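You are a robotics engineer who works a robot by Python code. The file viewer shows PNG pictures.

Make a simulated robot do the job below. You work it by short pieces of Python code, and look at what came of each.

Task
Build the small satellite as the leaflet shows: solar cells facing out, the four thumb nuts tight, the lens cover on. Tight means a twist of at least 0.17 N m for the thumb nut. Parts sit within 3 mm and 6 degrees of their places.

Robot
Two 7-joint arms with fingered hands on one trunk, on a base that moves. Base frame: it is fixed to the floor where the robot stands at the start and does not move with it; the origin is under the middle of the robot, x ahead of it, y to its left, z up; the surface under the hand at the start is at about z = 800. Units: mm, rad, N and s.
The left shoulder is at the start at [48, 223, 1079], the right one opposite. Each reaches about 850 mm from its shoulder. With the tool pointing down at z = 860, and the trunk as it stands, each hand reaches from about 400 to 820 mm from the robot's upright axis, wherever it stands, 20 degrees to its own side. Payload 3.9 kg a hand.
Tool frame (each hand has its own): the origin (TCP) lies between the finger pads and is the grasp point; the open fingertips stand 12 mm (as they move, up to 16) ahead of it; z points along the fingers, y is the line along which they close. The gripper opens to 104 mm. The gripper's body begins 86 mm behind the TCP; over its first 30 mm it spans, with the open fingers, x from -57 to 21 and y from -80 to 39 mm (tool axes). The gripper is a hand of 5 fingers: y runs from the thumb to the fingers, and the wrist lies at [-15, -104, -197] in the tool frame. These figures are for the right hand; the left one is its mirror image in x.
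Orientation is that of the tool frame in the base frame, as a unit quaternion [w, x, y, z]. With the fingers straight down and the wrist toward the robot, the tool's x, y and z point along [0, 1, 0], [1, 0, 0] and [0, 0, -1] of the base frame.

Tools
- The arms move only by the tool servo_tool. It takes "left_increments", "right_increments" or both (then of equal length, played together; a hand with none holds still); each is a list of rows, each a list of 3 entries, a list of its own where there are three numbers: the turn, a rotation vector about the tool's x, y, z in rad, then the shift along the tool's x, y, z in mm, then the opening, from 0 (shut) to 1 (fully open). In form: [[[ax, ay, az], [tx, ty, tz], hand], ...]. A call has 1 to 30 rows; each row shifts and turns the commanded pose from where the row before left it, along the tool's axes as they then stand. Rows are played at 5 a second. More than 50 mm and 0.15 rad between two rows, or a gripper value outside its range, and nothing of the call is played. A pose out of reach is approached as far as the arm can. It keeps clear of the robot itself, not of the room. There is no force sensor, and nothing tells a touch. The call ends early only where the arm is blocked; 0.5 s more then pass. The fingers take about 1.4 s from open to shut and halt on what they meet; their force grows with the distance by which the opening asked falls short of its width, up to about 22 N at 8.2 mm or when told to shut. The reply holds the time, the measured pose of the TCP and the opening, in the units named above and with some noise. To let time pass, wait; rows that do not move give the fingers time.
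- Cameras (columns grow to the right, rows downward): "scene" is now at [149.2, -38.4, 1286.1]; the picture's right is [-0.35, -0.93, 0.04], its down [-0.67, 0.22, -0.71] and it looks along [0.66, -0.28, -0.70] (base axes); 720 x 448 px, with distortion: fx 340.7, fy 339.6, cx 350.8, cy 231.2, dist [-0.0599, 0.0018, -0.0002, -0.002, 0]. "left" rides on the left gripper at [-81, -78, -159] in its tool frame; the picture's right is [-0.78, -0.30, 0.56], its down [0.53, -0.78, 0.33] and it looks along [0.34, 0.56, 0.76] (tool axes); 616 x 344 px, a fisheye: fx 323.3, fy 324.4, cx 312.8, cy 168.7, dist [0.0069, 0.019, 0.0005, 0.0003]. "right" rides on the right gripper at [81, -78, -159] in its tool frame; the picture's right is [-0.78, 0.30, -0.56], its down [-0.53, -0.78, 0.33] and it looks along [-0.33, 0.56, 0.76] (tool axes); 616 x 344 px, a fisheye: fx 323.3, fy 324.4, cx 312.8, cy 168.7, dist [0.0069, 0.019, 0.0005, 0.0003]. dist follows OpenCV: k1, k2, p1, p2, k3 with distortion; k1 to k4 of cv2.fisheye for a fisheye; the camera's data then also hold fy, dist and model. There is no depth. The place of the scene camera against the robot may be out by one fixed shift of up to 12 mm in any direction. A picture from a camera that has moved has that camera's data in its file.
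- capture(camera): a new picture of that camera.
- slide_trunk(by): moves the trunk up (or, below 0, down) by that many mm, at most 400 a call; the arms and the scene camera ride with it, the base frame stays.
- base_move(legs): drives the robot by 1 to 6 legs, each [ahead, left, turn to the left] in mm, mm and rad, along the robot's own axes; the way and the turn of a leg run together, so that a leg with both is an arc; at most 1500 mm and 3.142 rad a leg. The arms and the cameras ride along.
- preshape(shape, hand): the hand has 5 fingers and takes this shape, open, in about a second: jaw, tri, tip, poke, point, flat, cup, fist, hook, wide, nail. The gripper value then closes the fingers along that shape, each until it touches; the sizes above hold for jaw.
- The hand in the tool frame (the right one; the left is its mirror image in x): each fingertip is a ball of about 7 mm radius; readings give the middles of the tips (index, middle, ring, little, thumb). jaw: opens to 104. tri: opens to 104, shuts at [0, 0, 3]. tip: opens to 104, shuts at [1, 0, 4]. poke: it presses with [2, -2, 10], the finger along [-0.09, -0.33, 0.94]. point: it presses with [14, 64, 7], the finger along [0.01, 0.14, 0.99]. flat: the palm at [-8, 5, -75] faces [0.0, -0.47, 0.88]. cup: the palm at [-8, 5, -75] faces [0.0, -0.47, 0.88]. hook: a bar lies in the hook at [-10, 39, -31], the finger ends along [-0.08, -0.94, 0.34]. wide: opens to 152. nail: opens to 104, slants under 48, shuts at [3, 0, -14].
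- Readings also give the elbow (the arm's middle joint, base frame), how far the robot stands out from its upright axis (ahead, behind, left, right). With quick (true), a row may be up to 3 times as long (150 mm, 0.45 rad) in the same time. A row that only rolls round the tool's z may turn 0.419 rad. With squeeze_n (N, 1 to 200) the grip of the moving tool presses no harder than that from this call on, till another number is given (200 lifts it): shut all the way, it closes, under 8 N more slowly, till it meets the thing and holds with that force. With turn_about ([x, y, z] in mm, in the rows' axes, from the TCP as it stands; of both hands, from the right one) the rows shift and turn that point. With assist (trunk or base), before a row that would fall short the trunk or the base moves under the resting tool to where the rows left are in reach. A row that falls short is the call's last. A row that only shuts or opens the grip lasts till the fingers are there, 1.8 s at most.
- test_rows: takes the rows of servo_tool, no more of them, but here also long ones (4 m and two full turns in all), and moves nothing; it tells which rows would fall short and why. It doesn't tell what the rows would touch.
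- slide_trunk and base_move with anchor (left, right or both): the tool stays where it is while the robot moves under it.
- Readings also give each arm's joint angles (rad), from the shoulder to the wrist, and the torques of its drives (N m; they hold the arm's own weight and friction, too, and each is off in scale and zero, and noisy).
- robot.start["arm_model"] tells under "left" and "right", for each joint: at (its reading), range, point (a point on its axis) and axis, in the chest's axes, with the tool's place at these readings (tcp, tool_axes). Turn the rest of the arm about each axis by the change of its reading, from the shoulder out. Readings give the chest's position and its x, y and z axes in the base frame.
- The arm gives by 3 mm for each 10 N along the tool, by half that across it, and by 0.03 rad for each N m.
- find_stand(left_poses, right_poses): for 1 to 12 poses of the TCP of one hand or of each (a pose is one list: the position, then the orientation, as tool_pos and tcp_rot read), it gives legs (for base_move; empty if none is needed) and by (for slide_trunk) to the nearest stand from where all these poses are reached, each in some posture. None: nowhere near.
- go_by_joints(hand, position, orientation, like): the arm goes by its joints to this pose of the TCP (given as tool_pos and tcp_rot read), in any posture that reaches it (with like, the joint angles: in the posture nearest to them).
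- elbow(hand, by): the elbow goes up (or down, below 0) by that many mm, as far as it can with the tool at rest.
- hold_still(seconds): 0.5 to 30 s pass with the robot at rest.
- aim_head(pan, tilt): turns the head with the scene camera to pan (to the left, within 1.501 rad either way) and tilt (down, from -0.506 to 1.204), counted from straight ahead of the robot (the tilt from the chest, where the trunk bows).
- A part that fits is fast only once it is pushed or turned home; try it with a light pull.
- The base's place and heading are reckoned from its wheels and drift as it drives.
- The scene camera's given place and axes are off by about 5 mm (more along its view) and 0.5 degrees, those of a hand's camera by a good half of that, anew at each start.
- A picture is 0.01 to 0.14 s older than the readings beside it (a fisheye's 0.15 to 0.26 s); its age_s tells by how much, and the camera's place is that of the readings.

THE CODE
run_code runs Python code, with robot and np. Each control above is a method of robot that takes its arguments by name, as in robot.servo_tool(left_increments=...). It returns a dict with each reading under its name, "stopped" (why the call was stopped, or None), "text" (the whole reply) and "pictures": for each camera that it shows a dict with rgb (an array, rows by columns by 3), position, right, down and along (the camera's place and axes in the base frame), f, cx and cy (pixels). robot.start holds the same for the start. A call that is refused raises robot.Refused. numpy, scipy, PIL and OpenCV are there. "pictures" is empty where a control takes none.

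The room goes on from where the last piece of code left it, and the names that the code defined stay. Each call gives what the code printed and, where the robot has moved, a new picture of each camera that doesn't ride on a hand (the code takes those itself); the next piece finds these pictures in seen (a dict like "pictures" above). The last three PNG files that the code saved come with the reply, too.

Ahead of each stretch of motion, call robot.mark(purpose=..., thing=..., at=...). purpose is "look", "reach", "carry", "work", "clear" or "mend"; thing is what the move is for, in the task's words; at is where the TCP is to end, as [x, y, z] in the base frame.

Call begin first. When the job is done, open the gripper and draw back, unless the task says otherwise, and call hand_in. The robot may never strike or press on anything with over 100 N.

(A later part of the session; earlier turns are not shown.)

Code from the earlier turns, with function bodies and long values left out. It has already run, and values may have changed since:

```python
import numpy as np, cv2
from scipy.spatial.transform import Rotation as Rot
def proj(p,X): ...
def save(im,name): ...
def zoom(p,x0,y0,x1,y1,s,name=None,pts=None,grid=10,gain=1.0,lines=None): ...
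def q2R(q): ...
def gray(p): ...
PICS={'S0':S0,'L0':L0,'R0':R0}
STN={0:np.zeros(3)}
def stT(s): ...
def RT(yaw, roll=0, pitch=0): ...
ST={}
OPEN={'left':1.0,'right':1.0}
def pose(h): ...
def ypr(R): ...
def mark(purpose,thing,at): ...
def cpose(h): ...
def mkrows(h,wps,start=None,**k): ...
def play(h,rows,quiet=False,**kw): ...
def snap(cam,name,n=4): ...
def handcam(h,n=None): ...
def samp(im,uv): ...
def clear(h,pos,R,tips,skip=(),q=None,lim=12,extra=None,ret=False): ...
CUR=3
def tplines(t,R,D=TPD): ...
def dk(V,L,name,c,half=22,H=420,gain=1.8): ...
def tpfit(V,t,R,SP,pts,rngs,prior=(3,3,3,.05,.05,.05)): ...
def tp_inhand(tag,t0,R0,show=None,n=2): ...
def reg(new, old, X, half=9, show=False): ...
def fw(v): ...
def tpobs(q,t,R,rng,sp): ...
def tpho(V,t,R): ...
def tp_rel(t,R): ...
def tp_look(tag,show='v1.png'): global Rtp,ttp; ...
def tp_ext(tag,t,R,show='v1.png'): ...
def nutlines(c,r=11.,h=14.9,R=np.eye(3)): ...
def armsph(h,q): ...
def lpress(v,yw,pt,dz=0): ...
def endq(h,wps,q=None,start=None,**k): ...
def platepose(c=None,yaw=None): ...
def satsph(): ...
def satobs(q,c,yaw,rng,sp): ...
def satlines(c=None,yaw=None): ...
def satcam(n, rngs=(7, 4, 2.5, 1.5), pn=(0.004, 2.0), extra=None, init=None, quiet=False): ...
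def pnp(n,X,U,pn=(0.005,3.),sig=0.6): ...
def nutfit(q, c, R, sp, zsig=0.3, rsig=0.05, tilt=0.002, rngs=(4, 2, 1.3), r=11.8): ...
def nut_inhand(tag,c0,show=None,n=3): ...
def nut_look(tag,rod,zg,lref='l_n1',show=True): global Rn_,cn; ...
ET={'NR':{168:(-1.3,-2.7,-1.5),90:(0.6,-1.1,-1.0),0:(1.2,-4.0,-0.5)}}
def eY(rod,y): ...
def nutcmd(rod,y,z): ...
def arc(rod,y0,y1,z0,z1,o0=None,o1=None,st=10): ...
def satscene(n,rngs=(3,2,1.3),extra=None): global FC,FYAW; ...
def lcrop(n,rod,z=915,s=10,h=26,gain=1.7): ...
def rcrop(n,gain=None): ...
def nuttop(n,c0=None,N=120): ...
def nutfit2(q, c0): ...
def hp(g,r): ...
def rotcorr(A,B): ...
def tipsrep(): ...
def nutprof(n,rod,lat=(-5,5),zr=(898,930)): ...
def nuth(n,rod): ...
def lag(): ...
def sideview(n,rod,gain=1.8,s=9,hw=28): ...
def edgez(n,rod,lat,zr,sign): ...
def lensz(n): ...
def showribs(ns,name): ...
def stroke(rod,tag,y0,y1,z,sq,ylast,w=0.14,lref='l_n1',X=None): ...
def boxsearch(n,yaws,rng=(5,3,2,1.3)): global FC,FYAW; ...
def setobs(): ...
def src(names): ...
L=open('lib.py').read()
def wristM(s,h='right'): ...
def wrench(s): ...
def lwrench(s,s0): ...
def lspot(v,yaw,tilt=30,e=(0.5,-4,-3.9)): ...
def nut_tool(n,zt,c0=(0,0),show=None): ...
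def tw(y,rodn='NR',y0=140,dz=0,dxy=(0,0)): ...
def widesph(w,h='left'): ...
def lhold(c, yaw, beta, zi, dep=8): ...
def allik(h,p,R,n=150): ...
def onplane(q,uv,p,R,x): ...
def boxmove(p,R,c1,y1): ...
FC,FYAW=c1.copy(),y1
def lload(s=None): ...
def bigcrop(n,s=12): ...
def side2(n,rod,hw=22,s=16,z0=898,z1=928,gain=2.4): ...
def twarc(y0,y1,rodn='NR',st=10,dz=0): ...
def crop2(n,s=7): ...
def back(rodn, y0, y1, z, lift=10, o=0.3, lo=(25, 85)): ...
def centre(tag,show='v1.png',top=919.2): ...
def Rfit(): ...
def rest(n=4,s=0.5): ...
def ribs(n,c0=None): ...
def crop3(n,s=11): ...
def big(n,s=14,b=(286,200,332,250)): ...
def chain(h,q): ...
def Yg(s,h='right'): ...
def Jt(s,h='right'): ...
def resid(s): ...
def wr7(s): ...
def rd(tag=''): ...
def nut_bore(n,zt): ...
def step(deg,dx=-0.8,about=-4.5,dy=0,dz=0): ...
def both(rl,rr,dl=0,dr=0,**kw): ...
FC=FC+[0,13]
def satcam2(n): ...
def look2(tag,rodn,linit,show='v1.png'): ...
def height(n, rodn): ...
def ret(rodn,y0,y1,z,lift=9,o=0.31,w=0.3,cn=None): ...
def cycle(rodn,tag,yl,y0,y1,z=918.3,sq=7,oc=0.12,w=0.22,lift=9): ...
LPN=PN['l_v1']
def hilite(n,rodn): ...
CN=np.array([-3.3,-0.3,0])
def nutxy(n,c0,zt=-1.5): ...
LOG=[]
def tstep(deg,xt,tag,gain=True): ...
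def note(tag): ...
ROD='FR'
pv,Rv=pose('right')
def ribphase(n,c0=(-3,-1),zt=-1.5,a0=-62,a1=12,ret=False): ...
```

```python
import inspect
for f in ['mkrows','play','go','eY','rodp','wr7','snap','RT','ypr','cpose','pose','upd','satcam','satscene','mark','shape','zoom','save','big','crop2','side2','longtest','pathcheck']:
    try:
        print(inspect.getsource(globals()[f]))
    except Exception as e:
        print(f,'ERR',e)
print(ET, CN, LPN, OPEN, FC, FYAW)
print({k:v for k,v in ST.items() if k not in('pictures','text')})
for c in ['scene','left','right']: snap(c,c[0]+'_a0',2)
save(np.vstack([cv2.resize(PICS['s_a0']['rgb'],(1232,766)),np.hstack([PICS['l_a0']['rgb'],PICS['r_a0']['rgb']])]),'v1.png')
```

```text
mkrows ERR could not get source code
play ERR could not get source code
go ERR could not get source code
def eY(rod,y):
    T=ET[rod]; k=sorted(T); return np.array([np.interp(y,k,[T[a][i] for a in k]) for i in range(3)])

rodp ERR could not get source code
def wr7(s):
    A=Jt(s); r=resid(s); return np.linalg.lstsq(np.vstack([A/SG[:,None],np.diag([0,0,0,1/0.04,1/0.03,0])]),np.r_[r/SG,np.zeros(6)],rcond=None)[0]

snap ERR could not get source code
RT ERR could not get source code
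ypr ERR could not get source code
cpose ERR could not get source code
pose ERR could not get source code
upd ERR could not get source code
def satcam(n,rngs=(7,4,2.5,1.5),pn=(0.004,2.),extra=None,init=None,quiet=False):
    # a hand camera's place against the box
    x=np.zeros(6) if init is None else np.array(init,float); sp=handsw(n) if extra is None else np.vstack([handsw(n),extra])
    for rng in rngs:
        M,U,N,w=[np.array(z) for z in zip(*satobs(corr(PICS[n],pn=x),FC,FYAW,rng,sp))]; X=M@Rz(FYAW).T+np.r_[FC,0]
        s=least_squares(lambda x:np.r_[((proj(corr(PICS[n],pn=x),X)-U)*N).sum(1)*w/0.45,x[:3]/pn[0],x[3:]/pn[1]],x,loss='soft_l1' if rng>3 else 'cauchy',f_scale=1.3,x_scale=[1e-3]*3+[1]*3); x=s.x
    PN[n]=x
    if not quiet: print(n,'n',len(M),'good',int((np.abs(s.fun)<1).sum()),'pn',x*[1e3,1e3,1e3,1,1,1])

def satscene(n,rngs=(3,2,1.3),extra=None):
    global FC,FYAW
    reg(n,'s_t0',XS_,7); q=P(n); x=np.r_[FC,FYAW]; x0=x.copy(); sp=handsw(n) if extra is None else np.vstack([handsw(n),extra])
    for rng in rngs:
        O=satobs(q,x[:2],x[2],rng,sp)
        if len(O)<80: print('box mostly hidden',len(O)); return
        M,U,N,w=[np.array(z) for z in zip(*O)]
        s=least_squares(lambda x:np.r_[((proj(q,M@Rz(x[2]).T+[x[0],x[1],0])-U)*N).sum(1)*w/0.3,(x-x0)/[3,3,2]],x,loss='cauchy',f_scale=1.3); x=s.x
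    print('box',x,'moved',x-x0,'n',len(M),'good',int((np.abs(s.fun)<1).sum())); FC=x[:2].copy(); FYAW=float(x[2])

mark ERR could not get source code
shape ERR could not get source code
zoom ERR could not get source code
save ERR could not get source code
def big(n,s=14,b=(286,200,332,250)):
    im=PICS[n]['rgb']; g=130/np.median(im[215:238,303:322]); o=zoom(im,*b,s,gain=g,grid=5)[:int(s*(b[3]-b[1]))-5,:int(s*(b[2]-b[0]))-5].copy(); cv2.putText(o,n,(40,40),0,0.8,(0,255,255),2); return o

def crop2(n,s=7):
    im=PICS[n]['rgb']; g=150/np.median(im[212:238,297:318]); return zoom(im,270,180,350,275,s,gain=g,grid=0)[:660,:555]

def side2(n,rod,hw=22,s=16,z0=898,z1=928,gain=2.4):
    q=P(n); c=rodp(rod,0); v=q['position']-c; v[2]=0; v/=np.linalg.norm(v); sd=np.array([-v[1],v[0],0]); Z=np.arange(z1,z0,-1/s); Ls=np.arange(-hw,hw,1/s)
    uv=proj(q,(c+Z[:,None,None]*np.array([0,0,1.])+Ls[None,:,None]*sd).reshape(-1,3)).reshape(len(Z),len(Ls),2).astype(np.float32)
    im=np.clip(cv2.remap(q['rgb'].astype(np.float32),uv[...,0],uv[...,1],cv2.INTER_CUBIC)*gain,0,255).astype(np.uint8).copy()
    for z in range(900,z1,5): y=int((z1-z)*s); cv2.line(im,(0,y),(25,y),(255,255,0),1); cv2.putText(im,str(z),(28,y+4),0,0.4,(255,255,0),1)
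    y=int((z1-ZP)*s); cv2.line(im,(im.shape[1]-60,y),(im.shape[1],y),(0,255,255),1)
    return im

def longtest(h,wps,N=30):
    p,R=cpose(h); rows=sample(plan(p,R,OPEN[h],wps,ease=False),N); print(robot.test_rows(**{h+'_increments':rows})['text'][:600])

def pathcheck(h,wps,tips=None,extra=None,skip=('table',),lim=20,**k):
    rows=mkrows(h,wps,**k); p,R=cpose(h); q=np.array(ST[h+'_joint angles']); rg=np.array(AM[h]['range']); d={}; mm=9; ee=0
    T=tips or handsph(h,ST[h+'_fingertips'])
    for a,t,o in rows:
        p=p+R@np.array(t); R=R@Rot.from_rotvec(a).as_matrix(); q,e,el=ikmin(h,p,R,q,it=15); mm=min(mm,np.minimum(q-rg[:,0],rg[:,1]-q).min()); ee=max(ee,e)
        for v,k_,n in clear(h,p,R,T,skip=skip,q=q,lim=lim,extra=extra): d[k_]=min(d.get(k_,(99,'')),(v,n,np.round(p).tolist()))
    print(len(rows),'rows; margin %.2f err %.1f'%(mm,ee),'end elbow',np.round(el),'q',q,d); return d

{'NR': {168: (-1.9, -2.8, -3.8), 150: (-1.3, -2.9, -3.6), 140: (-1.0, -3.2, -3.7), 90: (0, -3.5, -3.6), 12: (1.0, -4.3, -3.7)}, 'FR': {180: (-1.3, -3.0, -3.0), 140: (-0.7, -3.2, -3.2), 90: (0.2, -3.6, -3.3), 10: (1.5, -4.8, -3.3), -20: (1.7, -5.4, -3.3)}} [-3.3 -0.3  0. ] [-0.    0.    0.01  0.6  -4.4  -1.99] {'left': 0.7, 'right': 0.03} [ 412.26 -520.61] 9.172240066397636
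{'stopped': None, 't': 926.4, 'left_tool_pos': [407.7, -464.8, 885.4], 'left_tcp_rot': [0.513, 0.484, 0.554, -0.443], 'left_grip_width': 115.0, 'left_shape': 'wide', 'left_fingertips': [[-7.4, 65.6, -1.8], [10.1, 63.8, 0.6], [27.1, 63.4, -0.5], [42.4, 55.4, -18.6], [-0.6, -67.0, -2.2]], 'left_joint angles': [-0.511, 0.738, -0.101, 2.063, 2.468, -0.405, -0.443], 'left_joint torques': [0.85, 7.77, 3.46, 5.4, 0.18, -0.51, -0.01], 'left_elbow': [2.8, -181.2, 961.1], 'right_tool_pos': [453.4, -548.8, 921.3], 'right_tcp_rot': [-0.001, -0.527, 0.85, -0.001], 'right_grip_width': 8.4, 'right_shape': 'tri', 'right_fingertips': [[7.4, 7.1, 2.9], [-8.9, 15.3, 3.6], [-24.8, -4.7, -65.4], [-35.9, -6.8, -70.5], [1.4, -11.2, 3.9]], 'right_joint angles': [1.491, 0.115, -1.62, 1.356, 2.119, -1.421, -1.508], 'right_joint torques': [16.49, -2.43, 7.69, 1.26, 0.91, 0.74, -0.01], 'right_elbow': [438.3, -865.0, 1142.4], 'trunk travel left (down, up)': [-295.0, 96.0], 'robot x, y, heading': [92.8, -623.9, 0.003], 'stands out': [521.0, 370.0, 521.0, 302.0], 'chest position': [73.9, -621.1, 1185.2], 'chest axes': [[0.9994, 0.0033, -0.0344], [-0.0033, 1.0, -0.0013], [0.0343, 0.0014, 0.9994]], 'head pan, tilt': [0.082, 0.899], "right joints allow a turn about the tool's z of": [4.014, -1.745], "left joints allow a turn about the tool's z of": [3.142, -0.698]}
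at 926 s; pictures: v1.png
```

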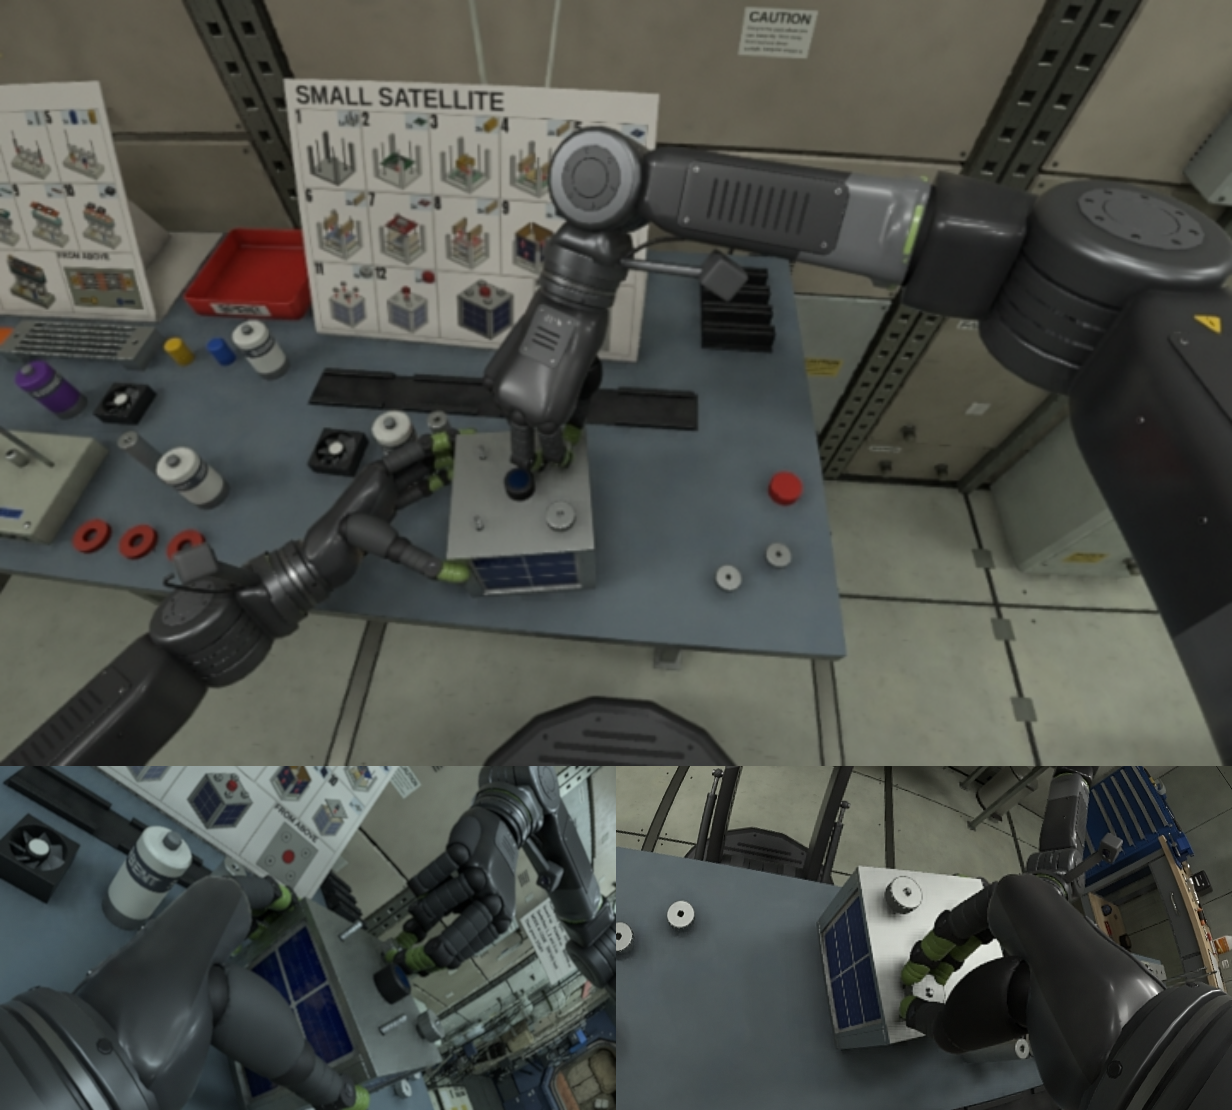

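```python
import re
src=open('lib.py').read()
mark('work','thumb nut (front right)',nutcmd('FR',65,917.8))
pc,Rc=cpose('right'); print(pc-nutcmd('FR',153,917.8))
play('right',[[[0,0,0],[0,0,0],0.2]],quiet=True,squeeze_n=20); rd('open')
ys=[150,140,125,110,95,80,70,65]; zs=[923,927,927,927,926,923,919,917.8]; os_=[0.24,0.27,0.29,0.3,0.3,0.3,0.3,0.3]
wps=[(nutcmd('FR',y,z),RT(y),o) for y,z,o in zip(ys,zs,os_)]
play('right',mkrows('right',wps,w=0.22,v=8,blend=0),quiet=True,quick=True); rd('at 65')
c=centre('x0',top=919.3); print(ribphase('r_x0',c[:2]))
```

```text
[-0.29 -0.89  0.08]
open t 927.7 yaw 153/153.8 Mz 0.015 F [-1.2  0.5  2. ] w 21.8 [ 7.5 17.3  4.3] [-8.9 17.   4.5] [ -0.3 -18.4   2.8] z 921.0 m-c [ 2.2 -1.5 -0. ] L [0.05 0.2  0.08] [ 407.2 -467.7  885.5]
at 65 t 930.1 yaw 65/65.8 Mz 0.006 F [-0.2 -0.1 -0.4] w 31.8 [ 7.7 22.8  3.8] [-9.1 22.6  3.7] [  0.1 -22.5   2.6] z 921.2 m-c [ 2.1 -1.4  0.1] L [ 0.1  -0.08  0.04] [ 407.3 -467.8  885.4]
r_x0 n 155 good 138 pn [-0.68 -1.69 17.39  0.27 -2.04 -1.54]
vision [ 449.27 -545.42  919.71] [66.73 -0.26 -0.28] vis-cmd [ 1.49 -2.31 -1.39] [ 0.15 -0.36  1.73]
nut in tool [-3.1  -2.7   0.41] world [ 451.05 -549.12  919.3 ]
(np.float64(14.0), np.float64(-2.2), np.float64(0.89), np.float64(0.09), array([-2.2, -3. ]))
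at 930 s; pictures: scene, v1.png
```

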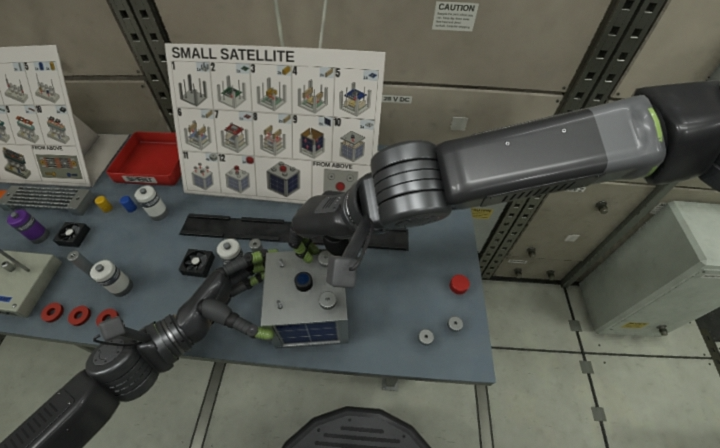

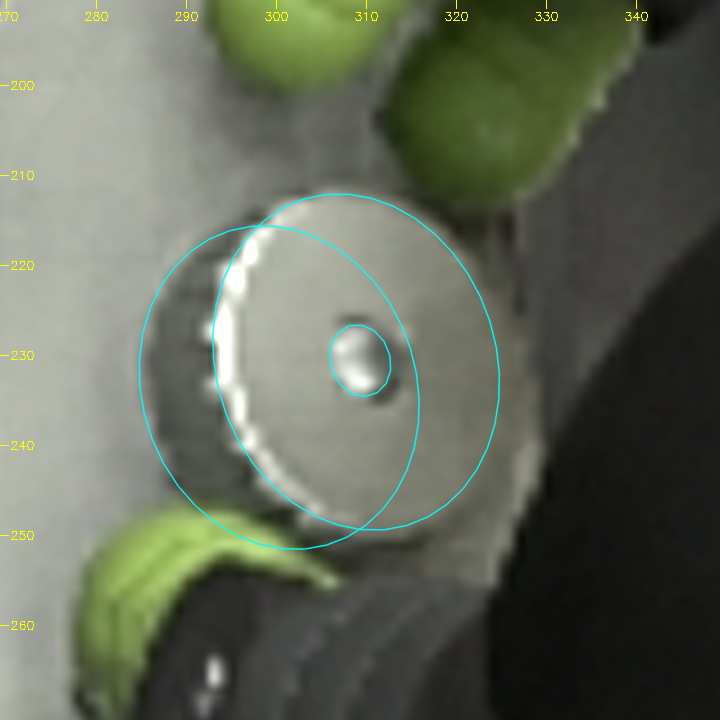

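```python
def twist(tag,deg=30,sq=21,d=(0,0,0),xt=-3.3,oc=0.03,oo=0.27,n=3,drift=(0,0,0),pre=True,lift=0):
    R=cpose('right')[1]; y=ypr(R)[0]%360; y=y-360 if y>270 else y
    a=np.radians(deg); c=np.array([xt,-0.3,0]); t=c-Rot.from_rotvec([0,0,a/n]).apply(c)+(np.array(drift,float)+R.T@(eY(ROD,y)-eY(ROD,y-deg)))/n
    rows=([[[0,0,0],list(map(float,d)),0.24]] if np.any(d) else [])+[[[0,0,0],[0,0,0],oc]]+[[[0,0,a/n],t.tolist(),oc]]*n
    play('right',rows,quiet=True,squeeze_n=sq); s1=dict(ST); mz=rd(tag); r=Rfit(); snap('right','r_'+tag+'c',1)
    play('right',[[[0,0,0],[0,0,0],oo]],quiet=True); m0=rd(tag+' open'); snap('right','r_'+tag,3)
    print('   Rfit',r,'closed',ribphase('r_'+tag+'c',(xt,-1)),'open',ribphase('r_'+tag,(xt,-1))); return mz
mark('work','thumb nut (front right)',nutcmd('FR',35,917.8))
twist('x1',d=(0.7,-1.3,0))
save(np.hstack([big('r_x0'),big('r_x1c'),big('r_x1')]),'v1.png')
```

```text
x1 t 932.2 yaw 35/35.9 Mz -0.035 F [-1.9 -0.7 -1. ] w 17.0 [7.8 9.7 2.6] [-8.6 17.2  2.4] [ -0.2 -13.5   2. ] z 920.4 m-c [ 1.4 -0.8 -0.7] L [ 0.07 -0.01  0.1 ] [ 407.3 -467.9  885.5]
x1 open t 933.7 yaw 35/36.0 Mz -0.037 F [-0.1  0.1 -0.1] w 26.1 [ 8.9 19.7  4.4] [-9.2 20.8  4.6] [ -0.3 -22.2   3.1] z 920.5 m-c [ 1.2 -0.8 -0.6] L [-0.05 -0.17  0.02] [ 407.4 -467.7  885.5]
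   Rfit (array([-5.9,  1.4]), 16.0) closed (np.float64(10.5), np.float64(7.4), np.float64(0.96), np.float64(0.141), array([-5.3, -1.8])) open (np.float64(11.9), np.float64(6.1), np.float64(0.9), np.float64(0.076), array([-4.8, -1.5]))
at 934 s; pictures: scene, v1.png
```

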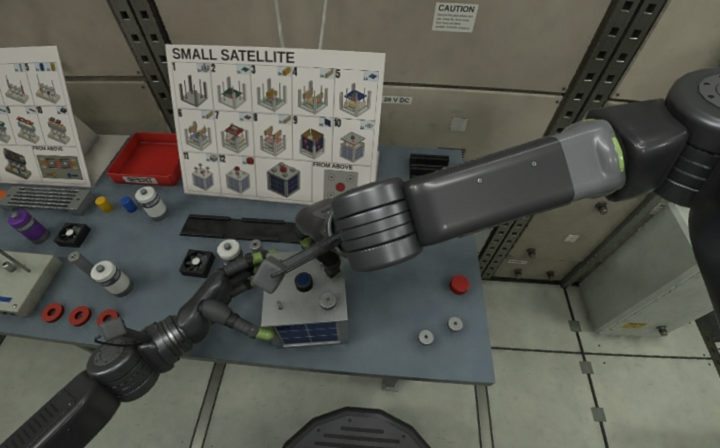

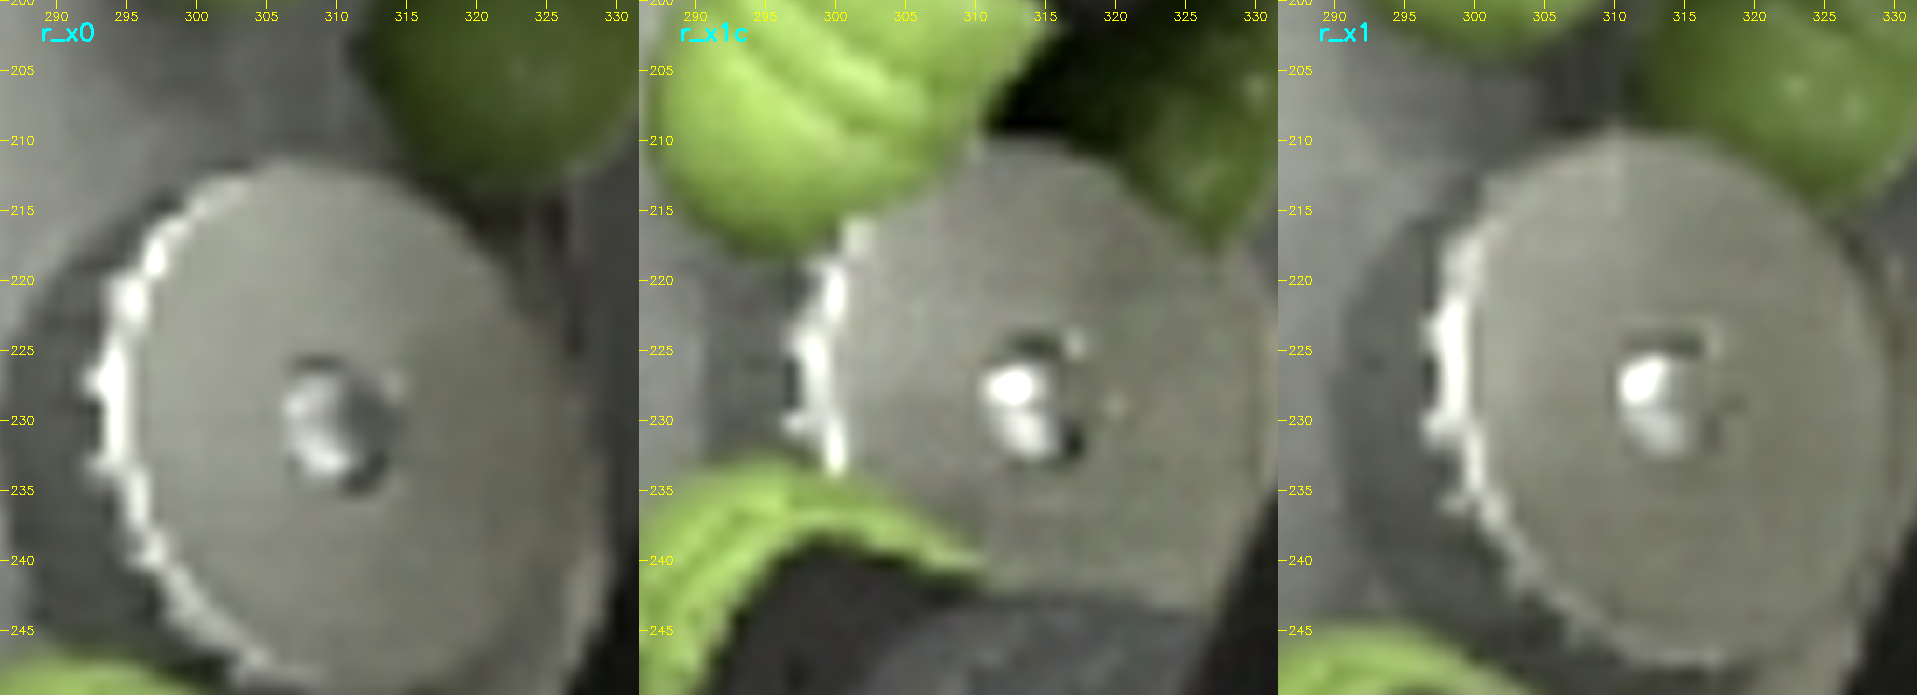

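```python
def tw2(tag,degs=(12,10),sq=21,d=(0,0,0),xt=-3.0,oc=0.03,oo=0.27,drift=(0,0,0),opn=True,pre=0.24):
    out=[]
    for i,deg in enumerate(degs):
        R=cpose('right')[1]; y=ypr(R)[0]%360; y=y-360 if y>270 else y
        n=int(np.ceil(deg/12.01)); a=np.radians(deg); c=np.array([xt,-0.3,0]); t=c-Rot.from_rotvec([0,0,a/n]).apply(c)+(np.array(drift,float)*deg/sum(degs)+R.T@(eY(ROD,y)-eY(ROD,y-deg)))/n
        rows=[[[0,0,a/n],t.tolist(),oc]]*n
        if i==0: rows=([[[0,0,0],list(map(float,d)),pre]] if np.any(d) else [])+[[[0,0,0],[0,0,0],oc]]+rows
        play('right',rows,quiet=True,squeeze_n=sq,quick=True); out.append(rd(tag+str(i))); r=Rfit(); snap('right','r_%s%d'%(tag,i),1); print('      Rfit',r)
        if r[1]<15.5 or ST['stopped']: break
    if opn:
        play('right',[[[0,0,0],[0,0,0],oo]],quiet=True); m0=rd(tag+' open'); snap('right','r_'+tag,3)
    for j in range(len(out)): print('   closed',ribphase('r_%s%d'%(tag,j),(xt,-1)))
    if opn: print('   open',ribphase('r_'+tag,(xt,-1)))
    return out
mark('work','thumb nut (front right)',nutcmd('FR',10,917.8))
tw2('y',d=(-2.3,-0.3,0),drift=(-0.6,0,0))
save(np.hstack([big('r_x1',10),big('r_y0',10),big('r_y1',10) if 'r_y1' in PICS else big('r_y0',10),big('r_y',10)]),'v1.png')
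```

```text
y0 t 935.0 yaw 23/23.8 Mz 0.072 F [-2.5  1.4  0.7] w 14.1 [ 9.  11.1  4. ] [-8.4 18.2  4. ] [ -0.8 -13.    2.7] z 920.7 m-c [-0.3  0.1 -0.4] L [-0.01 -0.12  0.01] [ 407.1 -467.9  885.5]
      Rfit (array([-4.6,  2.6]), 16.1)
y1 t 935.7 yaw 13/14.0 Mz 0.080 F [-4.5  0.  -1. ] w 13.6 [9.4 9.8 3.4] [-8.2 19.1  2.7] [  0.8 -12.8   3. ] z 920.5 m-c [ 0.5  0.8 -0.6] L [-0.09 -0.07  0.01] [ 407.4 -467.9  885.5]
      Rfit (array([-5.7,  2.6]), 16.7)
y open t 937.2 yaw 13/14.0 Mz -0.011 F [ 0.1 -0.   0.1] w 28.5 [ 9.5 20.9  4.6] [-9.5 20.6  4.2] [  0.8 -21.    2.6] z 921.5 m-c [ 1.1 -2.4  0.4] L [ 0.02 -0.08  0.08] [ 407.3 -468.   885.5]
   closed (np.float64(9.6), np.float64(-3.7), np.float64(0.88), np.float64(0.072), array([-3.4, -0.8]))
   closed (np.float64(11.7), np.float64(2.3), np.float64(0.68), np.float64(0.049), array([-3.4, -1.2]))
   open (np.float64(14.6), np.float64(-0.6), np.float64(0.69), np.float64(0.04), array([-0.1, -0.6]))
at 937 s; pictures: scene, v1.png
```

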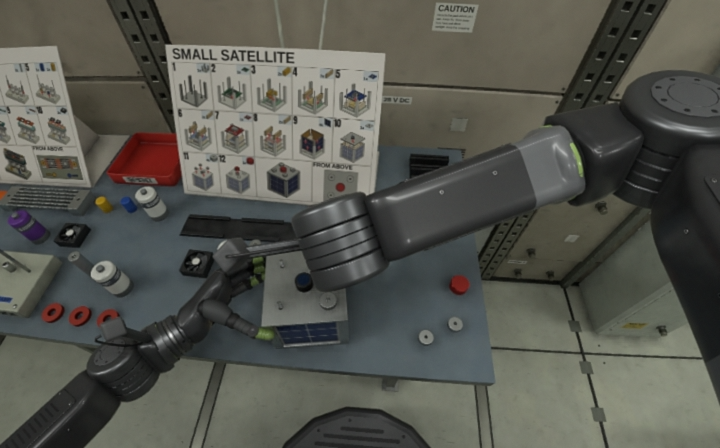

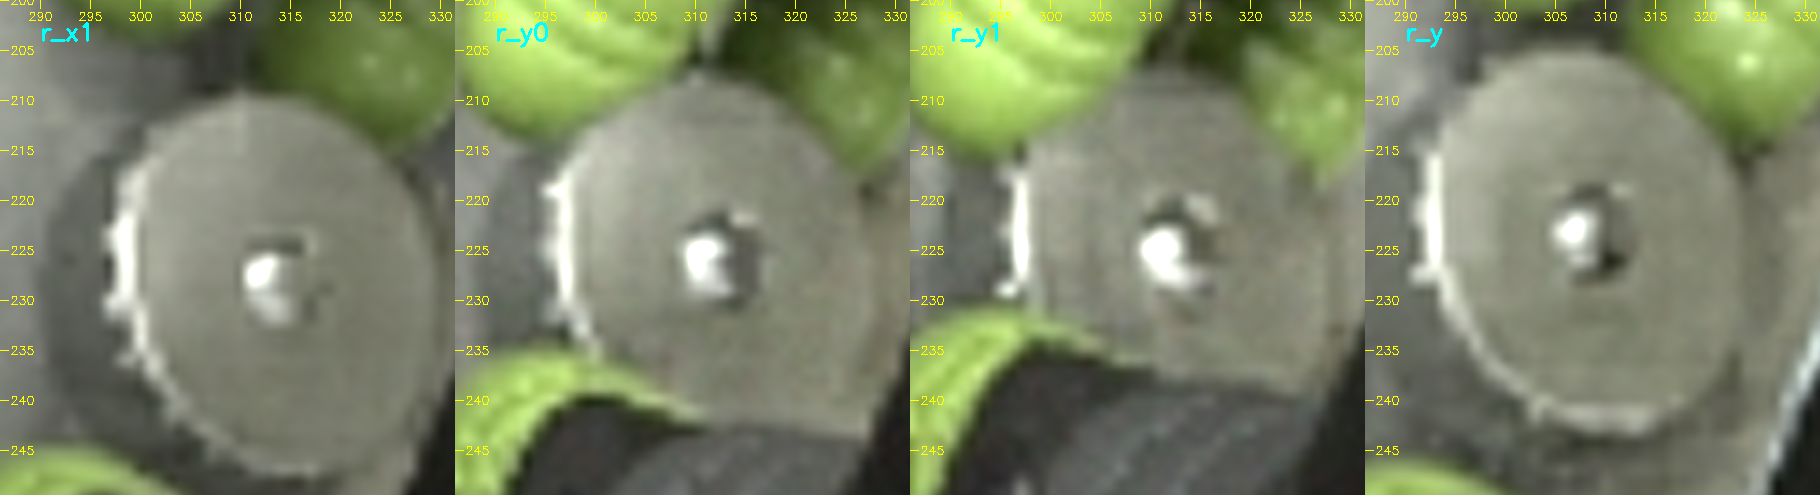

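```python
L=[(v['state']['t'],k) for k,v in PICS.items() if v.get('cam')=='right' and v['state']['t']>560]
L.sort(); last=None
for t,k in L:
    s=PICS[k]['state']
    if s['right_shape']!='tri' or t==last: continue
    last=t
    f=np.array(s['right_fingertips']); w=wr7(s); y=ypr(stT(STN[CUR])[0]@q2R(s['right_tcp_rot']))[0]
    if s['right_grip_width']>25: continue
    try: xn=nutxy(k,(-3,-1))[:2]
    except Exception as e: xn=np.zeros(2)
    d=np.linalg.norm(f[[0,1,4],:2]-xn,axis=1)
    print('%-8s t%.1f y%.0f z%.1f Mz%.2f F(%.0f,%.0f,%.0f) w%.0f'%(k,t,y,s['right_tool_pos'][2],w[5],*w[:3],s['right_grip_width']),f[0],f[1],f[4],'nut',np.round(xn,1),'d',np.round(d,1))
```

```text
Traceback (most recent call last):
  File "code423", line 1, in <module>
    L=[(v['state']['t'],k) for k,v in PICS.items() if v.get('cam')=='right' and v['state']['t']>560]
                                                                                ~^^^^^^^^^
KeyError: 'state'
at 937 s; pictures: none, as the robot has not moved
```

```python
L=[(v['state']['t'],k) for k,v in PICS.items() if v.get('cam')=='right' and 'state' in v and v['state'].get('t',0)>560]
L.sort(); last=None
for t,k in L:
    s=PICS[k]['state']
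    if s['right_shape']!='tri' or t==last: continue
    last=t
    f=np.array(s['right_fingertips']); w=wr7(s); y=ypr(stT(STN[CUR])[0]@q2R(s['right_tcp_rot']))[0]
    if s['right_grip_width']>25: continue
    try: xn=nutxy(k,(-3,-1))[:2]
    except Exception as e: xn=np.zeros(2)
    d=np.linalg.norm(f[[0,1,4],:2]-xn,axis=1)
    print('%-8s t%.1f y%.0f z%.1f Mz%.2f F(%.0f,%.0f,%.0f) w%.0f'%(k,t,y,s['right_tool_pos'][2],w[5],*w[:3],s['right_grip_width']),f[0],f[1],f[4],'nut',np.round(xn,1),'d',np.round(d,1))
```

```text
.  16.1 16.1]
r_n18c   t678.7 y10 z918.8 Mz0.07 F(1,-2,-1) w20 [ 8.6 14.9  2.7] [-8.3 15.3  2.6] [  0.2 -16.2   2.9] nut [ 0.1 -0.8] d [17.9 18.2 15.4]
r_n19b   t686.0 y171 z921.8 Mz-0.01 F(-1,2,-2) w17 [ 7.8 13.9  2.7] [-8.5 13.7  4.5] [ -0.3 -18.    2.8] nut [-1.2 -2.8] d [19.  18.1 15.2]
r_n19c   t690.9 y10 z921.5 Mz0.02 F(-3,-4,-3) w18 [ 9.5 14.4  3.7] [-9.3 15.   3.9] [ -0.3 -16.3   2.1] nut [-0.2 -1. ] d [18.2 18.5 15.3]
r_n20b   t698.1 y171 z920.0 Mz0.03 F(-0,2,-1) w20 [ 7.4 14.7  3.3] [-8.9 14.9  3.4] [  0.  -16.5   2.3] nut [-1.  -1.4] d [18.1 18.1 15.2]
r_n20c   t703.0 y11 z927.7 Mz-0.02 F(1,1,13) w12 [ 8.  12.1  3.6] [-9.7 10.7  2.8] [-1.1 -9.3  0.9] nut [-6.1 -2.9] d [20.6 14.1  8.1]
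r_n21    t712.1 y11 z928.9 Mz-0.04 F(0,1,16) w12 [ 9.6 10.9  3. ] [-9.7 10.7  2.8] [ -0.1 -10.5   2.3] nut [-6.  -2.8] d [20.7 14.   9.7]
r_n25a   t730.8 y151 z920.9 Mz0.01 F(1,1,4) w10 [ 9.  12.9  3.7] [-9.1  9.5  3. ] [ -1.1 -13.4   3.2] nut [-2.8 -3.4] d [20.1 14.3 10.2]
r_n25b   t732.5 y144 z920.0 Mz0.07 F(2,-4,6) w8 [ 7.6 10.1  4.1] [-8.  10.2  4.2] [-0.8 -4.6  0.2] nut [-3.  -3.6] d [17.3 14.7  2.4]
r_n25c   t733.8 y137 z921.2 Mz0.10 F(3,-6,7) w8 [ 9.  11.   3.4] [-8.  10.2  4.2] [-1.1 -8.9  2.5] nut [-5.4 -3.2] d [20.2 13.6  7.2]
r_n25d   t735.5 y130 z921.1 Mz0.13 F(4,-5,7) w10 [ 9.  11.   3.4] [-8.  10.2  4.2] [  0.5 -13.    2.7] nut [-5.6 -3.4] d [20.5 13.8 11.4]
r_m1     t743.9 y91 z921.7 Mz0.08 F(2,2,5) w11 [ 9.4 11.2  3.7] [-8.3 10.9  3.4] [ -3.2 -12.5   1.5] nut [-6.1 -4.1] d [21.8 15.2  8.9]
r_m5a    t751.9 y140 z921.2 Mz0.01 F(2,-1,7) w15 [ 9.6 13.2  3.3] [-8.7 13.4  4.1] [ -0.3 -16.4   2.5] nut [ 0.1 -3.2] d [19.  18.8 13.2]
r_m5b    t753.2 y134 z920.9 Mz-0.02 F(0,1,9) w12 [ 9.7 16.4  5. ] [-9.5  9.6  3.3] [  1.4 -10.7   1.3] nut [-6.   0.8] d [22.1  9.5 13.6]
r_m5c    t756.7 y127 z918.9 Mz0.12 F(1,0,1) w10 [8.  9.4 3.2] [-9.   9.8  2.4] [-1.3 -9.7  1.7] nut [-6.1 -3. ] d [18.8 13.1  8.2]
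r_m6     t762.2 y127 z936.5 Mz-0.02 F(0,-0,-1) w10 [ 8.6 11.7  4.7] [-8.5 12.1  3.9] [ -0.3 -12.9   2.6] nut [-5.8 -1.9] d [19.8 14.3 12.3]
r_p2a    t779.1 y141 z920.5 Mz0.03 F(0,0,-1) w18 [ 8.  14.3  3. ] [-8.4 17.   4. ] [  0.7 -16.2   2.8] nut [-1.6 -0.4] d [17.5 18.6 16. ]
r_p2b    t780.1 y133 z920.1 Mz0.05 F(-1,2,0) w18 [ 8.6 12.7  2.9] [-8.6 16.8  2.9] [ -0.6 -15.8   3.2] nut [-1.6 -0.4] d [16.6 18.5 15.5]
r_p2c    t781.2 y125 z918.3 Mz0.00 F(-0,2,-0) w17 [ 8.6 12.7  2.9] [-9.3 14.6  2.7] [ -1.2 -13.4   1.8] nut [-1.5 -0.4] d [16.5 16.9 13.1]
r_p2d    t782.1 y117 z919.5 Mz0.14 F(1,1,0) w16 [ 8.4 12.1  3.4] [-9.3 14.6  2.7] [ -2.1 -14.1   2.3] nut [-2.   0.2] d [15.8 16.2 14.3]
r_p2e    t783.1 y109 z919.4 Mz-0.07 F(1,1,-2) w14 [ 9.5 11.7  3.7] [-8.3 14.2  3.3] [ -0.2 -13.2   1.4] nut [-2.   0.8] d [15.8 14.8 14.2]
r_p3     t785.1 y109 z919.5 Mz0.04 F(-1,1,-0) w15 [ 8.5 11.   3.1] [-8.3 14.2  3.3] [ -0.9 -12.9   2.2] nut [-2.   0.4] d [15.  15.2 13.3]
r_p4     t787.6 y13 z920.1 Mz0.15 F(-5,-2,1) w12 [ 9.5 13.3  4.1] [-8.9 16.8  4.3] [ -7.  -13.7   2.9] nut [-0.5 -0.4] d [16.9 19.1 14.8]
r_p5     t789.1 y13 z920.2 Mz0.08 F(-5,-1,2) w12 [ 9.5 13.3  4.1] [-8.9 16.8  4.3] [ -7.  -13.6   2.2] nut [-0.8 -0.4] d [17.1 18.9 14.6]
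r_p6     t790.9 y13 z921.6 Mz0.06 F(-4,-1,-5) w12 [ 9.5 13.3  4.1] [-8.9 16.8  4.3] [ -7.8 -13.8   3.5] nut [-0.2 -1.2] d [17.4 19.9 14.8]
r_p7     t792.2 y13 z922.7 Mz0.07 F(-4,-1,-7) w12 [ 9.5 13.3  4.1] [-8.3 18.8  4.9] [ -7.8 -13.8   3.5] nut [ 0.1 -1.8] d [17.8 22.3 14.3]
r_q0     t797.7 y161 z919.6 Mz-0.03 F(-1,-0,-0) w14 [ 8.3 11.3  4.4] [-9.2 15.1  4. ] [  1.2 -15.9   2.8] nut [-2.5 -2.2] d [17.2 18.5 14.2]
r_q148   t799.0 y149 z920.8 Mz0.01 F(-3,0,-5) w13 [9.2 8.9 2.6] [-9.9 16.3  3.5] [ -0.3 -15.1   2.6] nut [-3.6 -1.4] d [16.4 18.7 14.2]
r_q136   t800.2 y137 z918.8 Mz0.15 F(-4,1,-1) w13 [9.2 8.9 2.6] [-9.9 16.3  3.5] [ -1.3 -16.    2.9] nut [-4.2 -1.4] d [16.8 18.6 14.9]
r_q124   t801.4 y125 z919.8 Mz0.30 F(-4,1,0) w12 [9.2 8.9 2.6] [-9.4 16.3  5.6] [  0.4 -15.3   3.1] nut [-3.8 -1.5] d [16.7 18.6 14.4]
r_q1     t803.5 y125 z919.6 Mz0.20 F(-5,1,-1) w13 [9.2 8.9 2.6] [-10.   15.3   3.7] [ -0.1 -14.8   3. ] nut [-4.3 -1.4] d [17.  17.6 14.1]
r_q112   t804.6 y113 z920.4 Mz0.20 F(-5,-0,-0) w11 [7.5 8.5 4.6] [-8.6 15.8  3.5] [ -2.  -15.    2.4] nut [-4.6 -1.4] d [15.6 17.6 13.9]
r_q2     t806.7 y113 z920.3 Mz0.15 F(-3,-1,0) w11 [9.5 8.7 3.2] [-4.2 15.9  3.8] [ -0.3 -15.    3.1] nut [-4.4 -0.5] d [16.6 16.4 15.1]
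r_q106   t807.6 y107 z919.4 Mz0.02 F(-5,-5,-1) w8 [7.5 7.7 3.3] [-8.5  6.5  1.1] [ 6.7 -0.9 -2. ] nut [-2.5 -1.2] d [13.4  9.7  9.2]
r_q7     t817.3 y163 z921.8 Mz-0.02 F(-2,-2,5) w19 [ 8.7 13.1  3.5] [-8.4 16.5  4. ] [  0.4 -17.5   2.5] nut [-0.7 -2.2] d [17.9 20.2 15.4]
r_q8     t818.0 y163 z919.9 Mz-0.01 F(-2,-1,6) w20 [ 8.7 13.1  3.5] [-8.4 16.5  4. ] [  0.4 -17.5   2.5] nut [-1.6 -1.5] d [17.9 19.2 16.1]
r_s0     t819.5 y163 z919.1 Mz-0.02 F(-4,-1,1) w14 [ 8.2 12.5  3.5] [-9.1 15.7  4.2] [  1.5 -15.3   1.7] nut [-2.2 -1.2] d [17.1 18.2 14.6]
r_s155   t820.4 y156 z919.1 Mz0.09 F(-5,-0,1) w14 [ 8.2 12.5  3.5] [-7.9 15.6  3.6] [ -1.4 -14.5   2. ] nut [-2.  -1.2] d [17.  17.8 13.4]
r_s148   t821.4 y149 z919.1 Mz0.14 F(-6,1,1) w14 [ 8.2 12.5  3.5] [-9.5 15.   4.3] [ -1.4 -14.5   2. ] nut [-2.  -1.2] d [17.  17.8 13.4]
r_t0     t825.6 y149 z919.9 Mz0.02 F(-4,-0,-1) w18 [6.9 8.6 1. ] [-8.4 17.   2.9] [  3.1 -12.3   0.5] nut [-5.6 -0.8] d [15.7 18.1 14.4]
r_t1     t826.2 y142 z920.1 Mz0.11 F(-7,1,1) w15 [6.3 7.5 2.1] [-7.4 17.5  4.3] [  1.8 -11.9   1.7] nut [-5.6 -1.4] d [14.9 18.9 12.9]
r_u3     t844.3 y176 z945.0 Mz0.02 F(0,0,-1) w15 [ 9.4 14.6  3.9] [-9.3 15.9  4.8] [  0.2 -15.7   3.6] nut [-0.4 -1.8] d [19.1 19.9 13.9]
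r_u4     t845.0 y176 z941.2 Mz0.05 F(-0,0,0) w15 [ 9.4 14.6  3.9] [-9.6 15.2  3.4] [  1.4 -17.    3.3] nut [-0.4 -2. ] d [19.3 19.5 15.1]
r_u5     t847.6 y176 z923.3 Mz0.06 F(-0,2,4) w16 [ 8.8 13.2  3.1] [-8.9 14.8  3.2] [ -0.3 -17.8   2.9] nut [-0.5 -2.5] d [18.2 19.2 15.3]
r_v1     t851.5 y-4 z923.4 Mz0.05 F(-1,-2,-0) w15 [ 9.  14.2  3.9] [-8.3 15.5  3.6] [  1.1 -15.8   2.1] nut [-0.2 -0.5] d [17.3 17.9 15.4]
r_v2     t861.1 y-17 z921.6 Mz0.05 F(-4,-0,-0) w16 [ 9.2 13.7  4.1] [-8.3 15.5  3.6] [ -1.2 -16.1   3.2] nut [-1.5  0. ] d [17.4 16.9 16.1]
r_v3     t870.7 y-17 z921.5 Mz-0.04 F(-2,1,2) w14 [ 8.3 14.2  3.6] [-8.2 15.5  3.6] [ -4.2 -16.7   3.2] nut [-1.5  0.2] d [17.1 16.7 17.1]
r_v4     t879.9 y-17 z920.3 Mz0.04 F(1,-1,0) w16 [ 9.6 14.1  3.9] [-9.4 15.6  3.8] [ -2.2 -15.7   2.4] nut [-1.6  0.2] d [17.9 17.3 15.9]
r_v5     t889.2 y-17 z920.5 Mz0.04 F(-0,-3,0) w15 [ 9.2 12.2  3.9] [-8.1 15.9  4.1] [ -2.8 -15.7   1.9] nut [-2.  -0.6] d [17.  17.6 15.1]
r_v6     t898.7 y-17 z922.0 Mz0.09 F(1,-3,-1) w16 [ 8.7 13.9  4.2] [-8.8 15.6  5.2] [ -3.2 -15.5   2.6] nut [-1.8 -0.2] d [17.6 17.3 15.4]
r_v7     t907.9 y-17 z920.8 Mz0.11 F(3,-2,1) w16 [ 9.2 15.   4. ] [-9.5 15.5  4. ] [ -4.9 -14.7   2.1] nut [-1.  -1.7] d [19.6 19.2 13.6]
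r_v8     t917.6 y-17 z921.8 Mz0.08 F(1,-2,-0) w13 [ 9.1 13.5  4. ] [-7.6 16.1  4. ] [ -4.4 -16.6   3. ] nut [-1.5 -3.2] d [19.7 20.2 13.8]
r_w1     t923.1 y-174 z920.0 Mz-0.02 F(-0,1,0) w17 [ 9.  12.7  4. ] [-9.  17.   3.6] [ -0.4 -16.    3.3] nut [-2.  -1.8] d [18.2 20.1 14.2]
r_w2     t924.0 y170 z920.0 Mz0.05 F(-1,0,0) w14 [ 8.5 12.6  4.5] [-8.2 15.9  3.6] [  0.1 -15.2   2.7] nut [-2.5 -1.2] d [17.6 18.  14.3]
r_w3     t924.9 y154 z921.4 Mz0.23 F(-3,1,2) w14 [10.  11.8  4. ] [-7.1 17.7  5. ] [ -1.8 -17.3   2.5] nut [-3.8 -1.2] d [19.  19.1 16.3]
r_a0     t926.4 y154 z921.3 Mz-0.00 F(-3,1,0) w8 [7.4 7.1 2.9] [-8.9 15.3  3.6] [  1.4 -11.2   3.9] nut [-4.2 -2.5] d [15.  18.4 10.3]
r_x1c    t932.2 y36 z920.4 Mz-0.04 F(-2,-1,-1) w17 [7.8 9.7 2.6] [-8.6 17.2  2.4] [ -0.2 -13.5   2. ] nut [-5.2 -1.6] d [17.3 19.2 12.9]
r_y0     t935.0 y24 z920.7 Mz0.07 F(-2,1,1) w14 [ 9.  11.1  4. ] [-8.4 18.2  4. ] [ -0.8 -13.    2.7] nut [-3.4 -0.8] d [17.2 19.7 12.4]
r_y1     t935.7 y14 z920.5 Mz0.08 F(-5,0,-1) w14 [9.4 9.8 3.4] [-8.2 19.1  2.7] [  0.8 -12.8   3. ] nut [-3.4 -1.2] d [16.8 20.8 12.4]
at 937 s; pictures: none, as the robot has not moved
```

```python
print(ST["right joints allow a turn about the tool's z of"])
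snap('left','l_y',3); snap('scene','s_y',3); satscene('s_y')
c=centre('y2',top=919.3,show='v2.png')
satcam('l_y',rngs=(4,2.5,1.5),pn=(0.008,3),init=LPN); print(hilite('l_y','FR'))
save(np.hstack([side2('l_y','FR',hw=30,s=12,z0=895,z1=940),side2('l_y','NR',hw=30,s=12,z0=895,z1=940)]),'v1.png')
```

```text
[1.571, -4.189]
s_y patches 12 shift [ 0.34 -0.21] res 0.10 
box [ 412.6  -520.47    9.69] moved [0.34 0.14 0.52] n 121 good 104
r_y2 n 110 good 100 pn [-8.06 -0.46  3.72 -0.86 -0.43 -2.3 ]
vision [ 451.46 -547.99  919.16] [14.14 -0.42 -0.13] vis-cmd [ 1.95 -3.84 -1.94] [-0.38 -0.22  1.14]
nut in tool [-0.5   0.6  -0.14] world [ 452.16 -548.32  919.31]
l_y n 131 good 101 pn [-2.9   3.37  9.75 -1.42 -2.54 -3.42]
919.5
at 937 s; pictures: v2.png, v1.png
```

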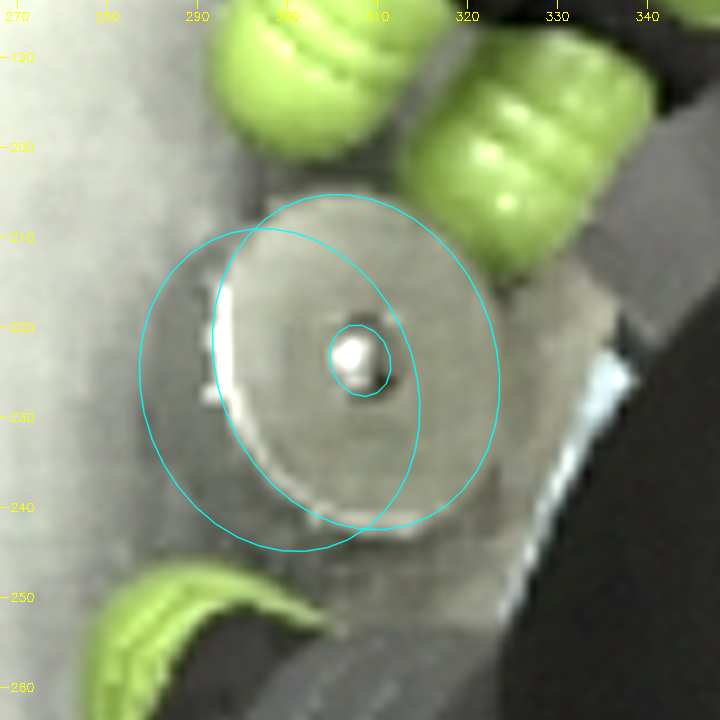

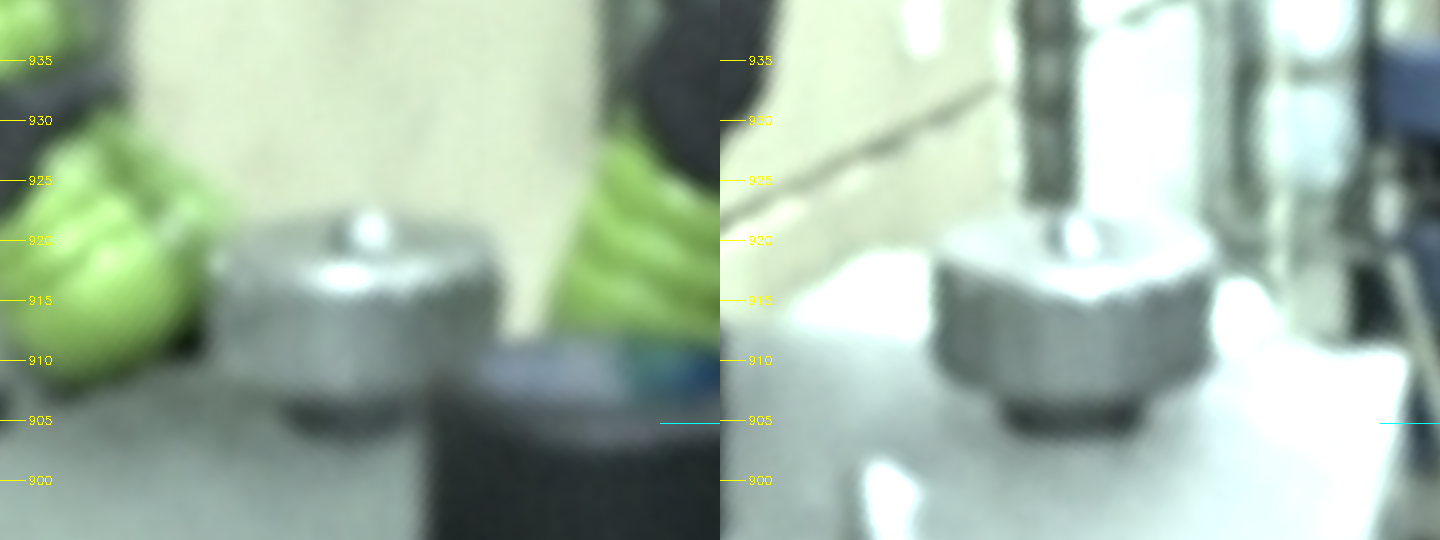

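```python
def tstp(tag,deg,dx=0,dy=0,dz=0,xt=-2.0,pre=None,sq=200,oc=0.0):
    R=cpose('right')[1]; y=ypr(R)[0]%360; y=y-360 if y>270 else y
    n=max(1,int(np.ceil(deg/8.01))); a=np.radians(deg); c=np.array([xt,-0.3,0]); t=c-Rot.from_rotvec([0,0,a/n]).apply(c)+(np.array([dx,dy,dz],float)+R.T@(eY(ROD,y)-eY(ROD,y-deg)))/n
    rows=[[[0,0,a/n],t.tolist(),oc]]*n
    if pre is not None: rows=([[[0,0,0],list(map(float,pre)),0.24]] if np.any(pre) else [])+[[[0,0,0],[0,0,0],oc]]+rows
    play('right',rows,quiet=True,squeeze_n=sq); mz=rd(tag); snap('right','r_'+tag,1); return mz,wr7(ST)[:3],Rfit()
def opn(tag,oo=0.27):
    play('right',[[[0,0,0],[0,0,0],oo]],quiet=True); rd(tag+' open'); snap('right','r_'+tag,3)
mark('work','thumb nut (front right)',nutcmd('FR',-12,917.8))
tags=[]
mz,F,r=tstp('z0',8,dx=-2.5,pre=(0,1.5,1.5),sq=22,oc=0.03); tags.append('z0'); print(r)
for i in (1,2,3):
    if r[1]<15.3 or ST['stopped'] or ST['right_fingertips'][4][0]<-5.5: break
    mz,F,r=tstp('z%d'%i,6,dx=float(np.clip((-13-F[0])/2.0,-2.5,0.5)),dy=float(np.clip(-F[1]/4,-1,1)),dz=float(np.clip(-F[2]/4,-1,1)),sq=22,oc=0.03); tags.append('z%d'%i); print(r)
# ease the side load off, then open
play('right',[[[0,0,0],[float(np.clip(-F[0]/2.5,0,5)),0,0],0.03],[[0,0,0],[0,0,0],0.27]],quiet=True); rd('open'); snap('right','r_z',3); tags.append('z')
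for t in tags: print(t,ribphase('r_'+t,(-2,-1)))
save(np.hstack([big('r_'+t,8) for t in tags]),'v1.png')
```

```text
z0 t 938.7 yaw 5/6.2 Mz 0.053 F [-4.1 -0.4 -0.5] w 17.5 [ 8.7 14.1  3.9] [-9.1 16.   3.9] [  0.4 -16.2   3.1] z 919.2 m-c [ 0.9 -0.2 -0.4] L [-0.02  0.52  0.09] [ 407.3 -468.1  885.5]
(array([-1.7,  0.7]), 17.0)
z1 t 939.4 yaw -1/0.2 Mz 0.064 F [-6.4  1.3 -0.7] w 14.5 [ 9.9 13.1  4. ] [-10.1  13.9   2.9] [ -0.1 -15.    2.6] z 917.9 m-c [-0.8  0.6 -1.6] L [0.01 0.49 0.08] [ 407.3 -468.2  885.5]
(array([-0.6,  1. ]), 16.0)
z2 t 940.0 yaw -7/-6.0 Mz 0.064 F [-8.6  2.  -0.1] w 14.4 [ 9.9 13.1  4. ] [-10.1  13.9   2.9] [ -0.1 -15.    2.6] z 919.5 m-c [0.9 2.4 0.2] L [-0.04  0.71  0.11] [ 407.  -469.4  885.9]
(array([-0.6,  1. ]), 16.0)
z3 t 940.6 yaw -13/-12.1 Mz 0.041 F [-10.    2.5  -0.8] w 14.3 [ 9.9 13.1  4. ] [-10.1  13.9   2.9] [  0.9 -15.2   2.8] z 919.1 m-c [ 0.4  1.2 -0.2] L [0.14 0.8  0.09] [ 406.7 -470.7  884.6]
(array([-0.6,  0.9]), 16.1)
open t 942.2 yaw -13/-12.3 Mz -0.018 F [ 0.1 -0.2 -0.1] w 28.4 [ 9.3 21.2  4.2] [-9.2 20.3  2.6] [ -0.1 -22.3   3.5] z 918.5 m-c [ 0.3 -2.2 -0.8] L [0.12 0.57 0.07] [ 406.4 -470.5  884.6]
z0 (np.float64(8.5), np.float64(-2.4), np.float64(0.79), np.float64(0.074), array([-0.4, -1.8]))
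z1 (np.float64(8.9), np.float64(-8.8), np.float64(0.86), np.float64(0.059), array([ 0.5, -1. ]))
z2 (np.float64(6.5), np.float64(5.5), np.float64(0.61), np.float64(0.046), array([0.5, 0.5]))
z3 (np.float64(17.9), np.float64(6.1), np.float64(0.73), np.float64(0.05), array([0.6, 0.2]))
z (np.float64(17.2), np.float64(6.4), np.float64(0.52), np.float64(0.028), array([ 1.1, -1.3]))
at 942 s; pictures: scene, v1.png
```

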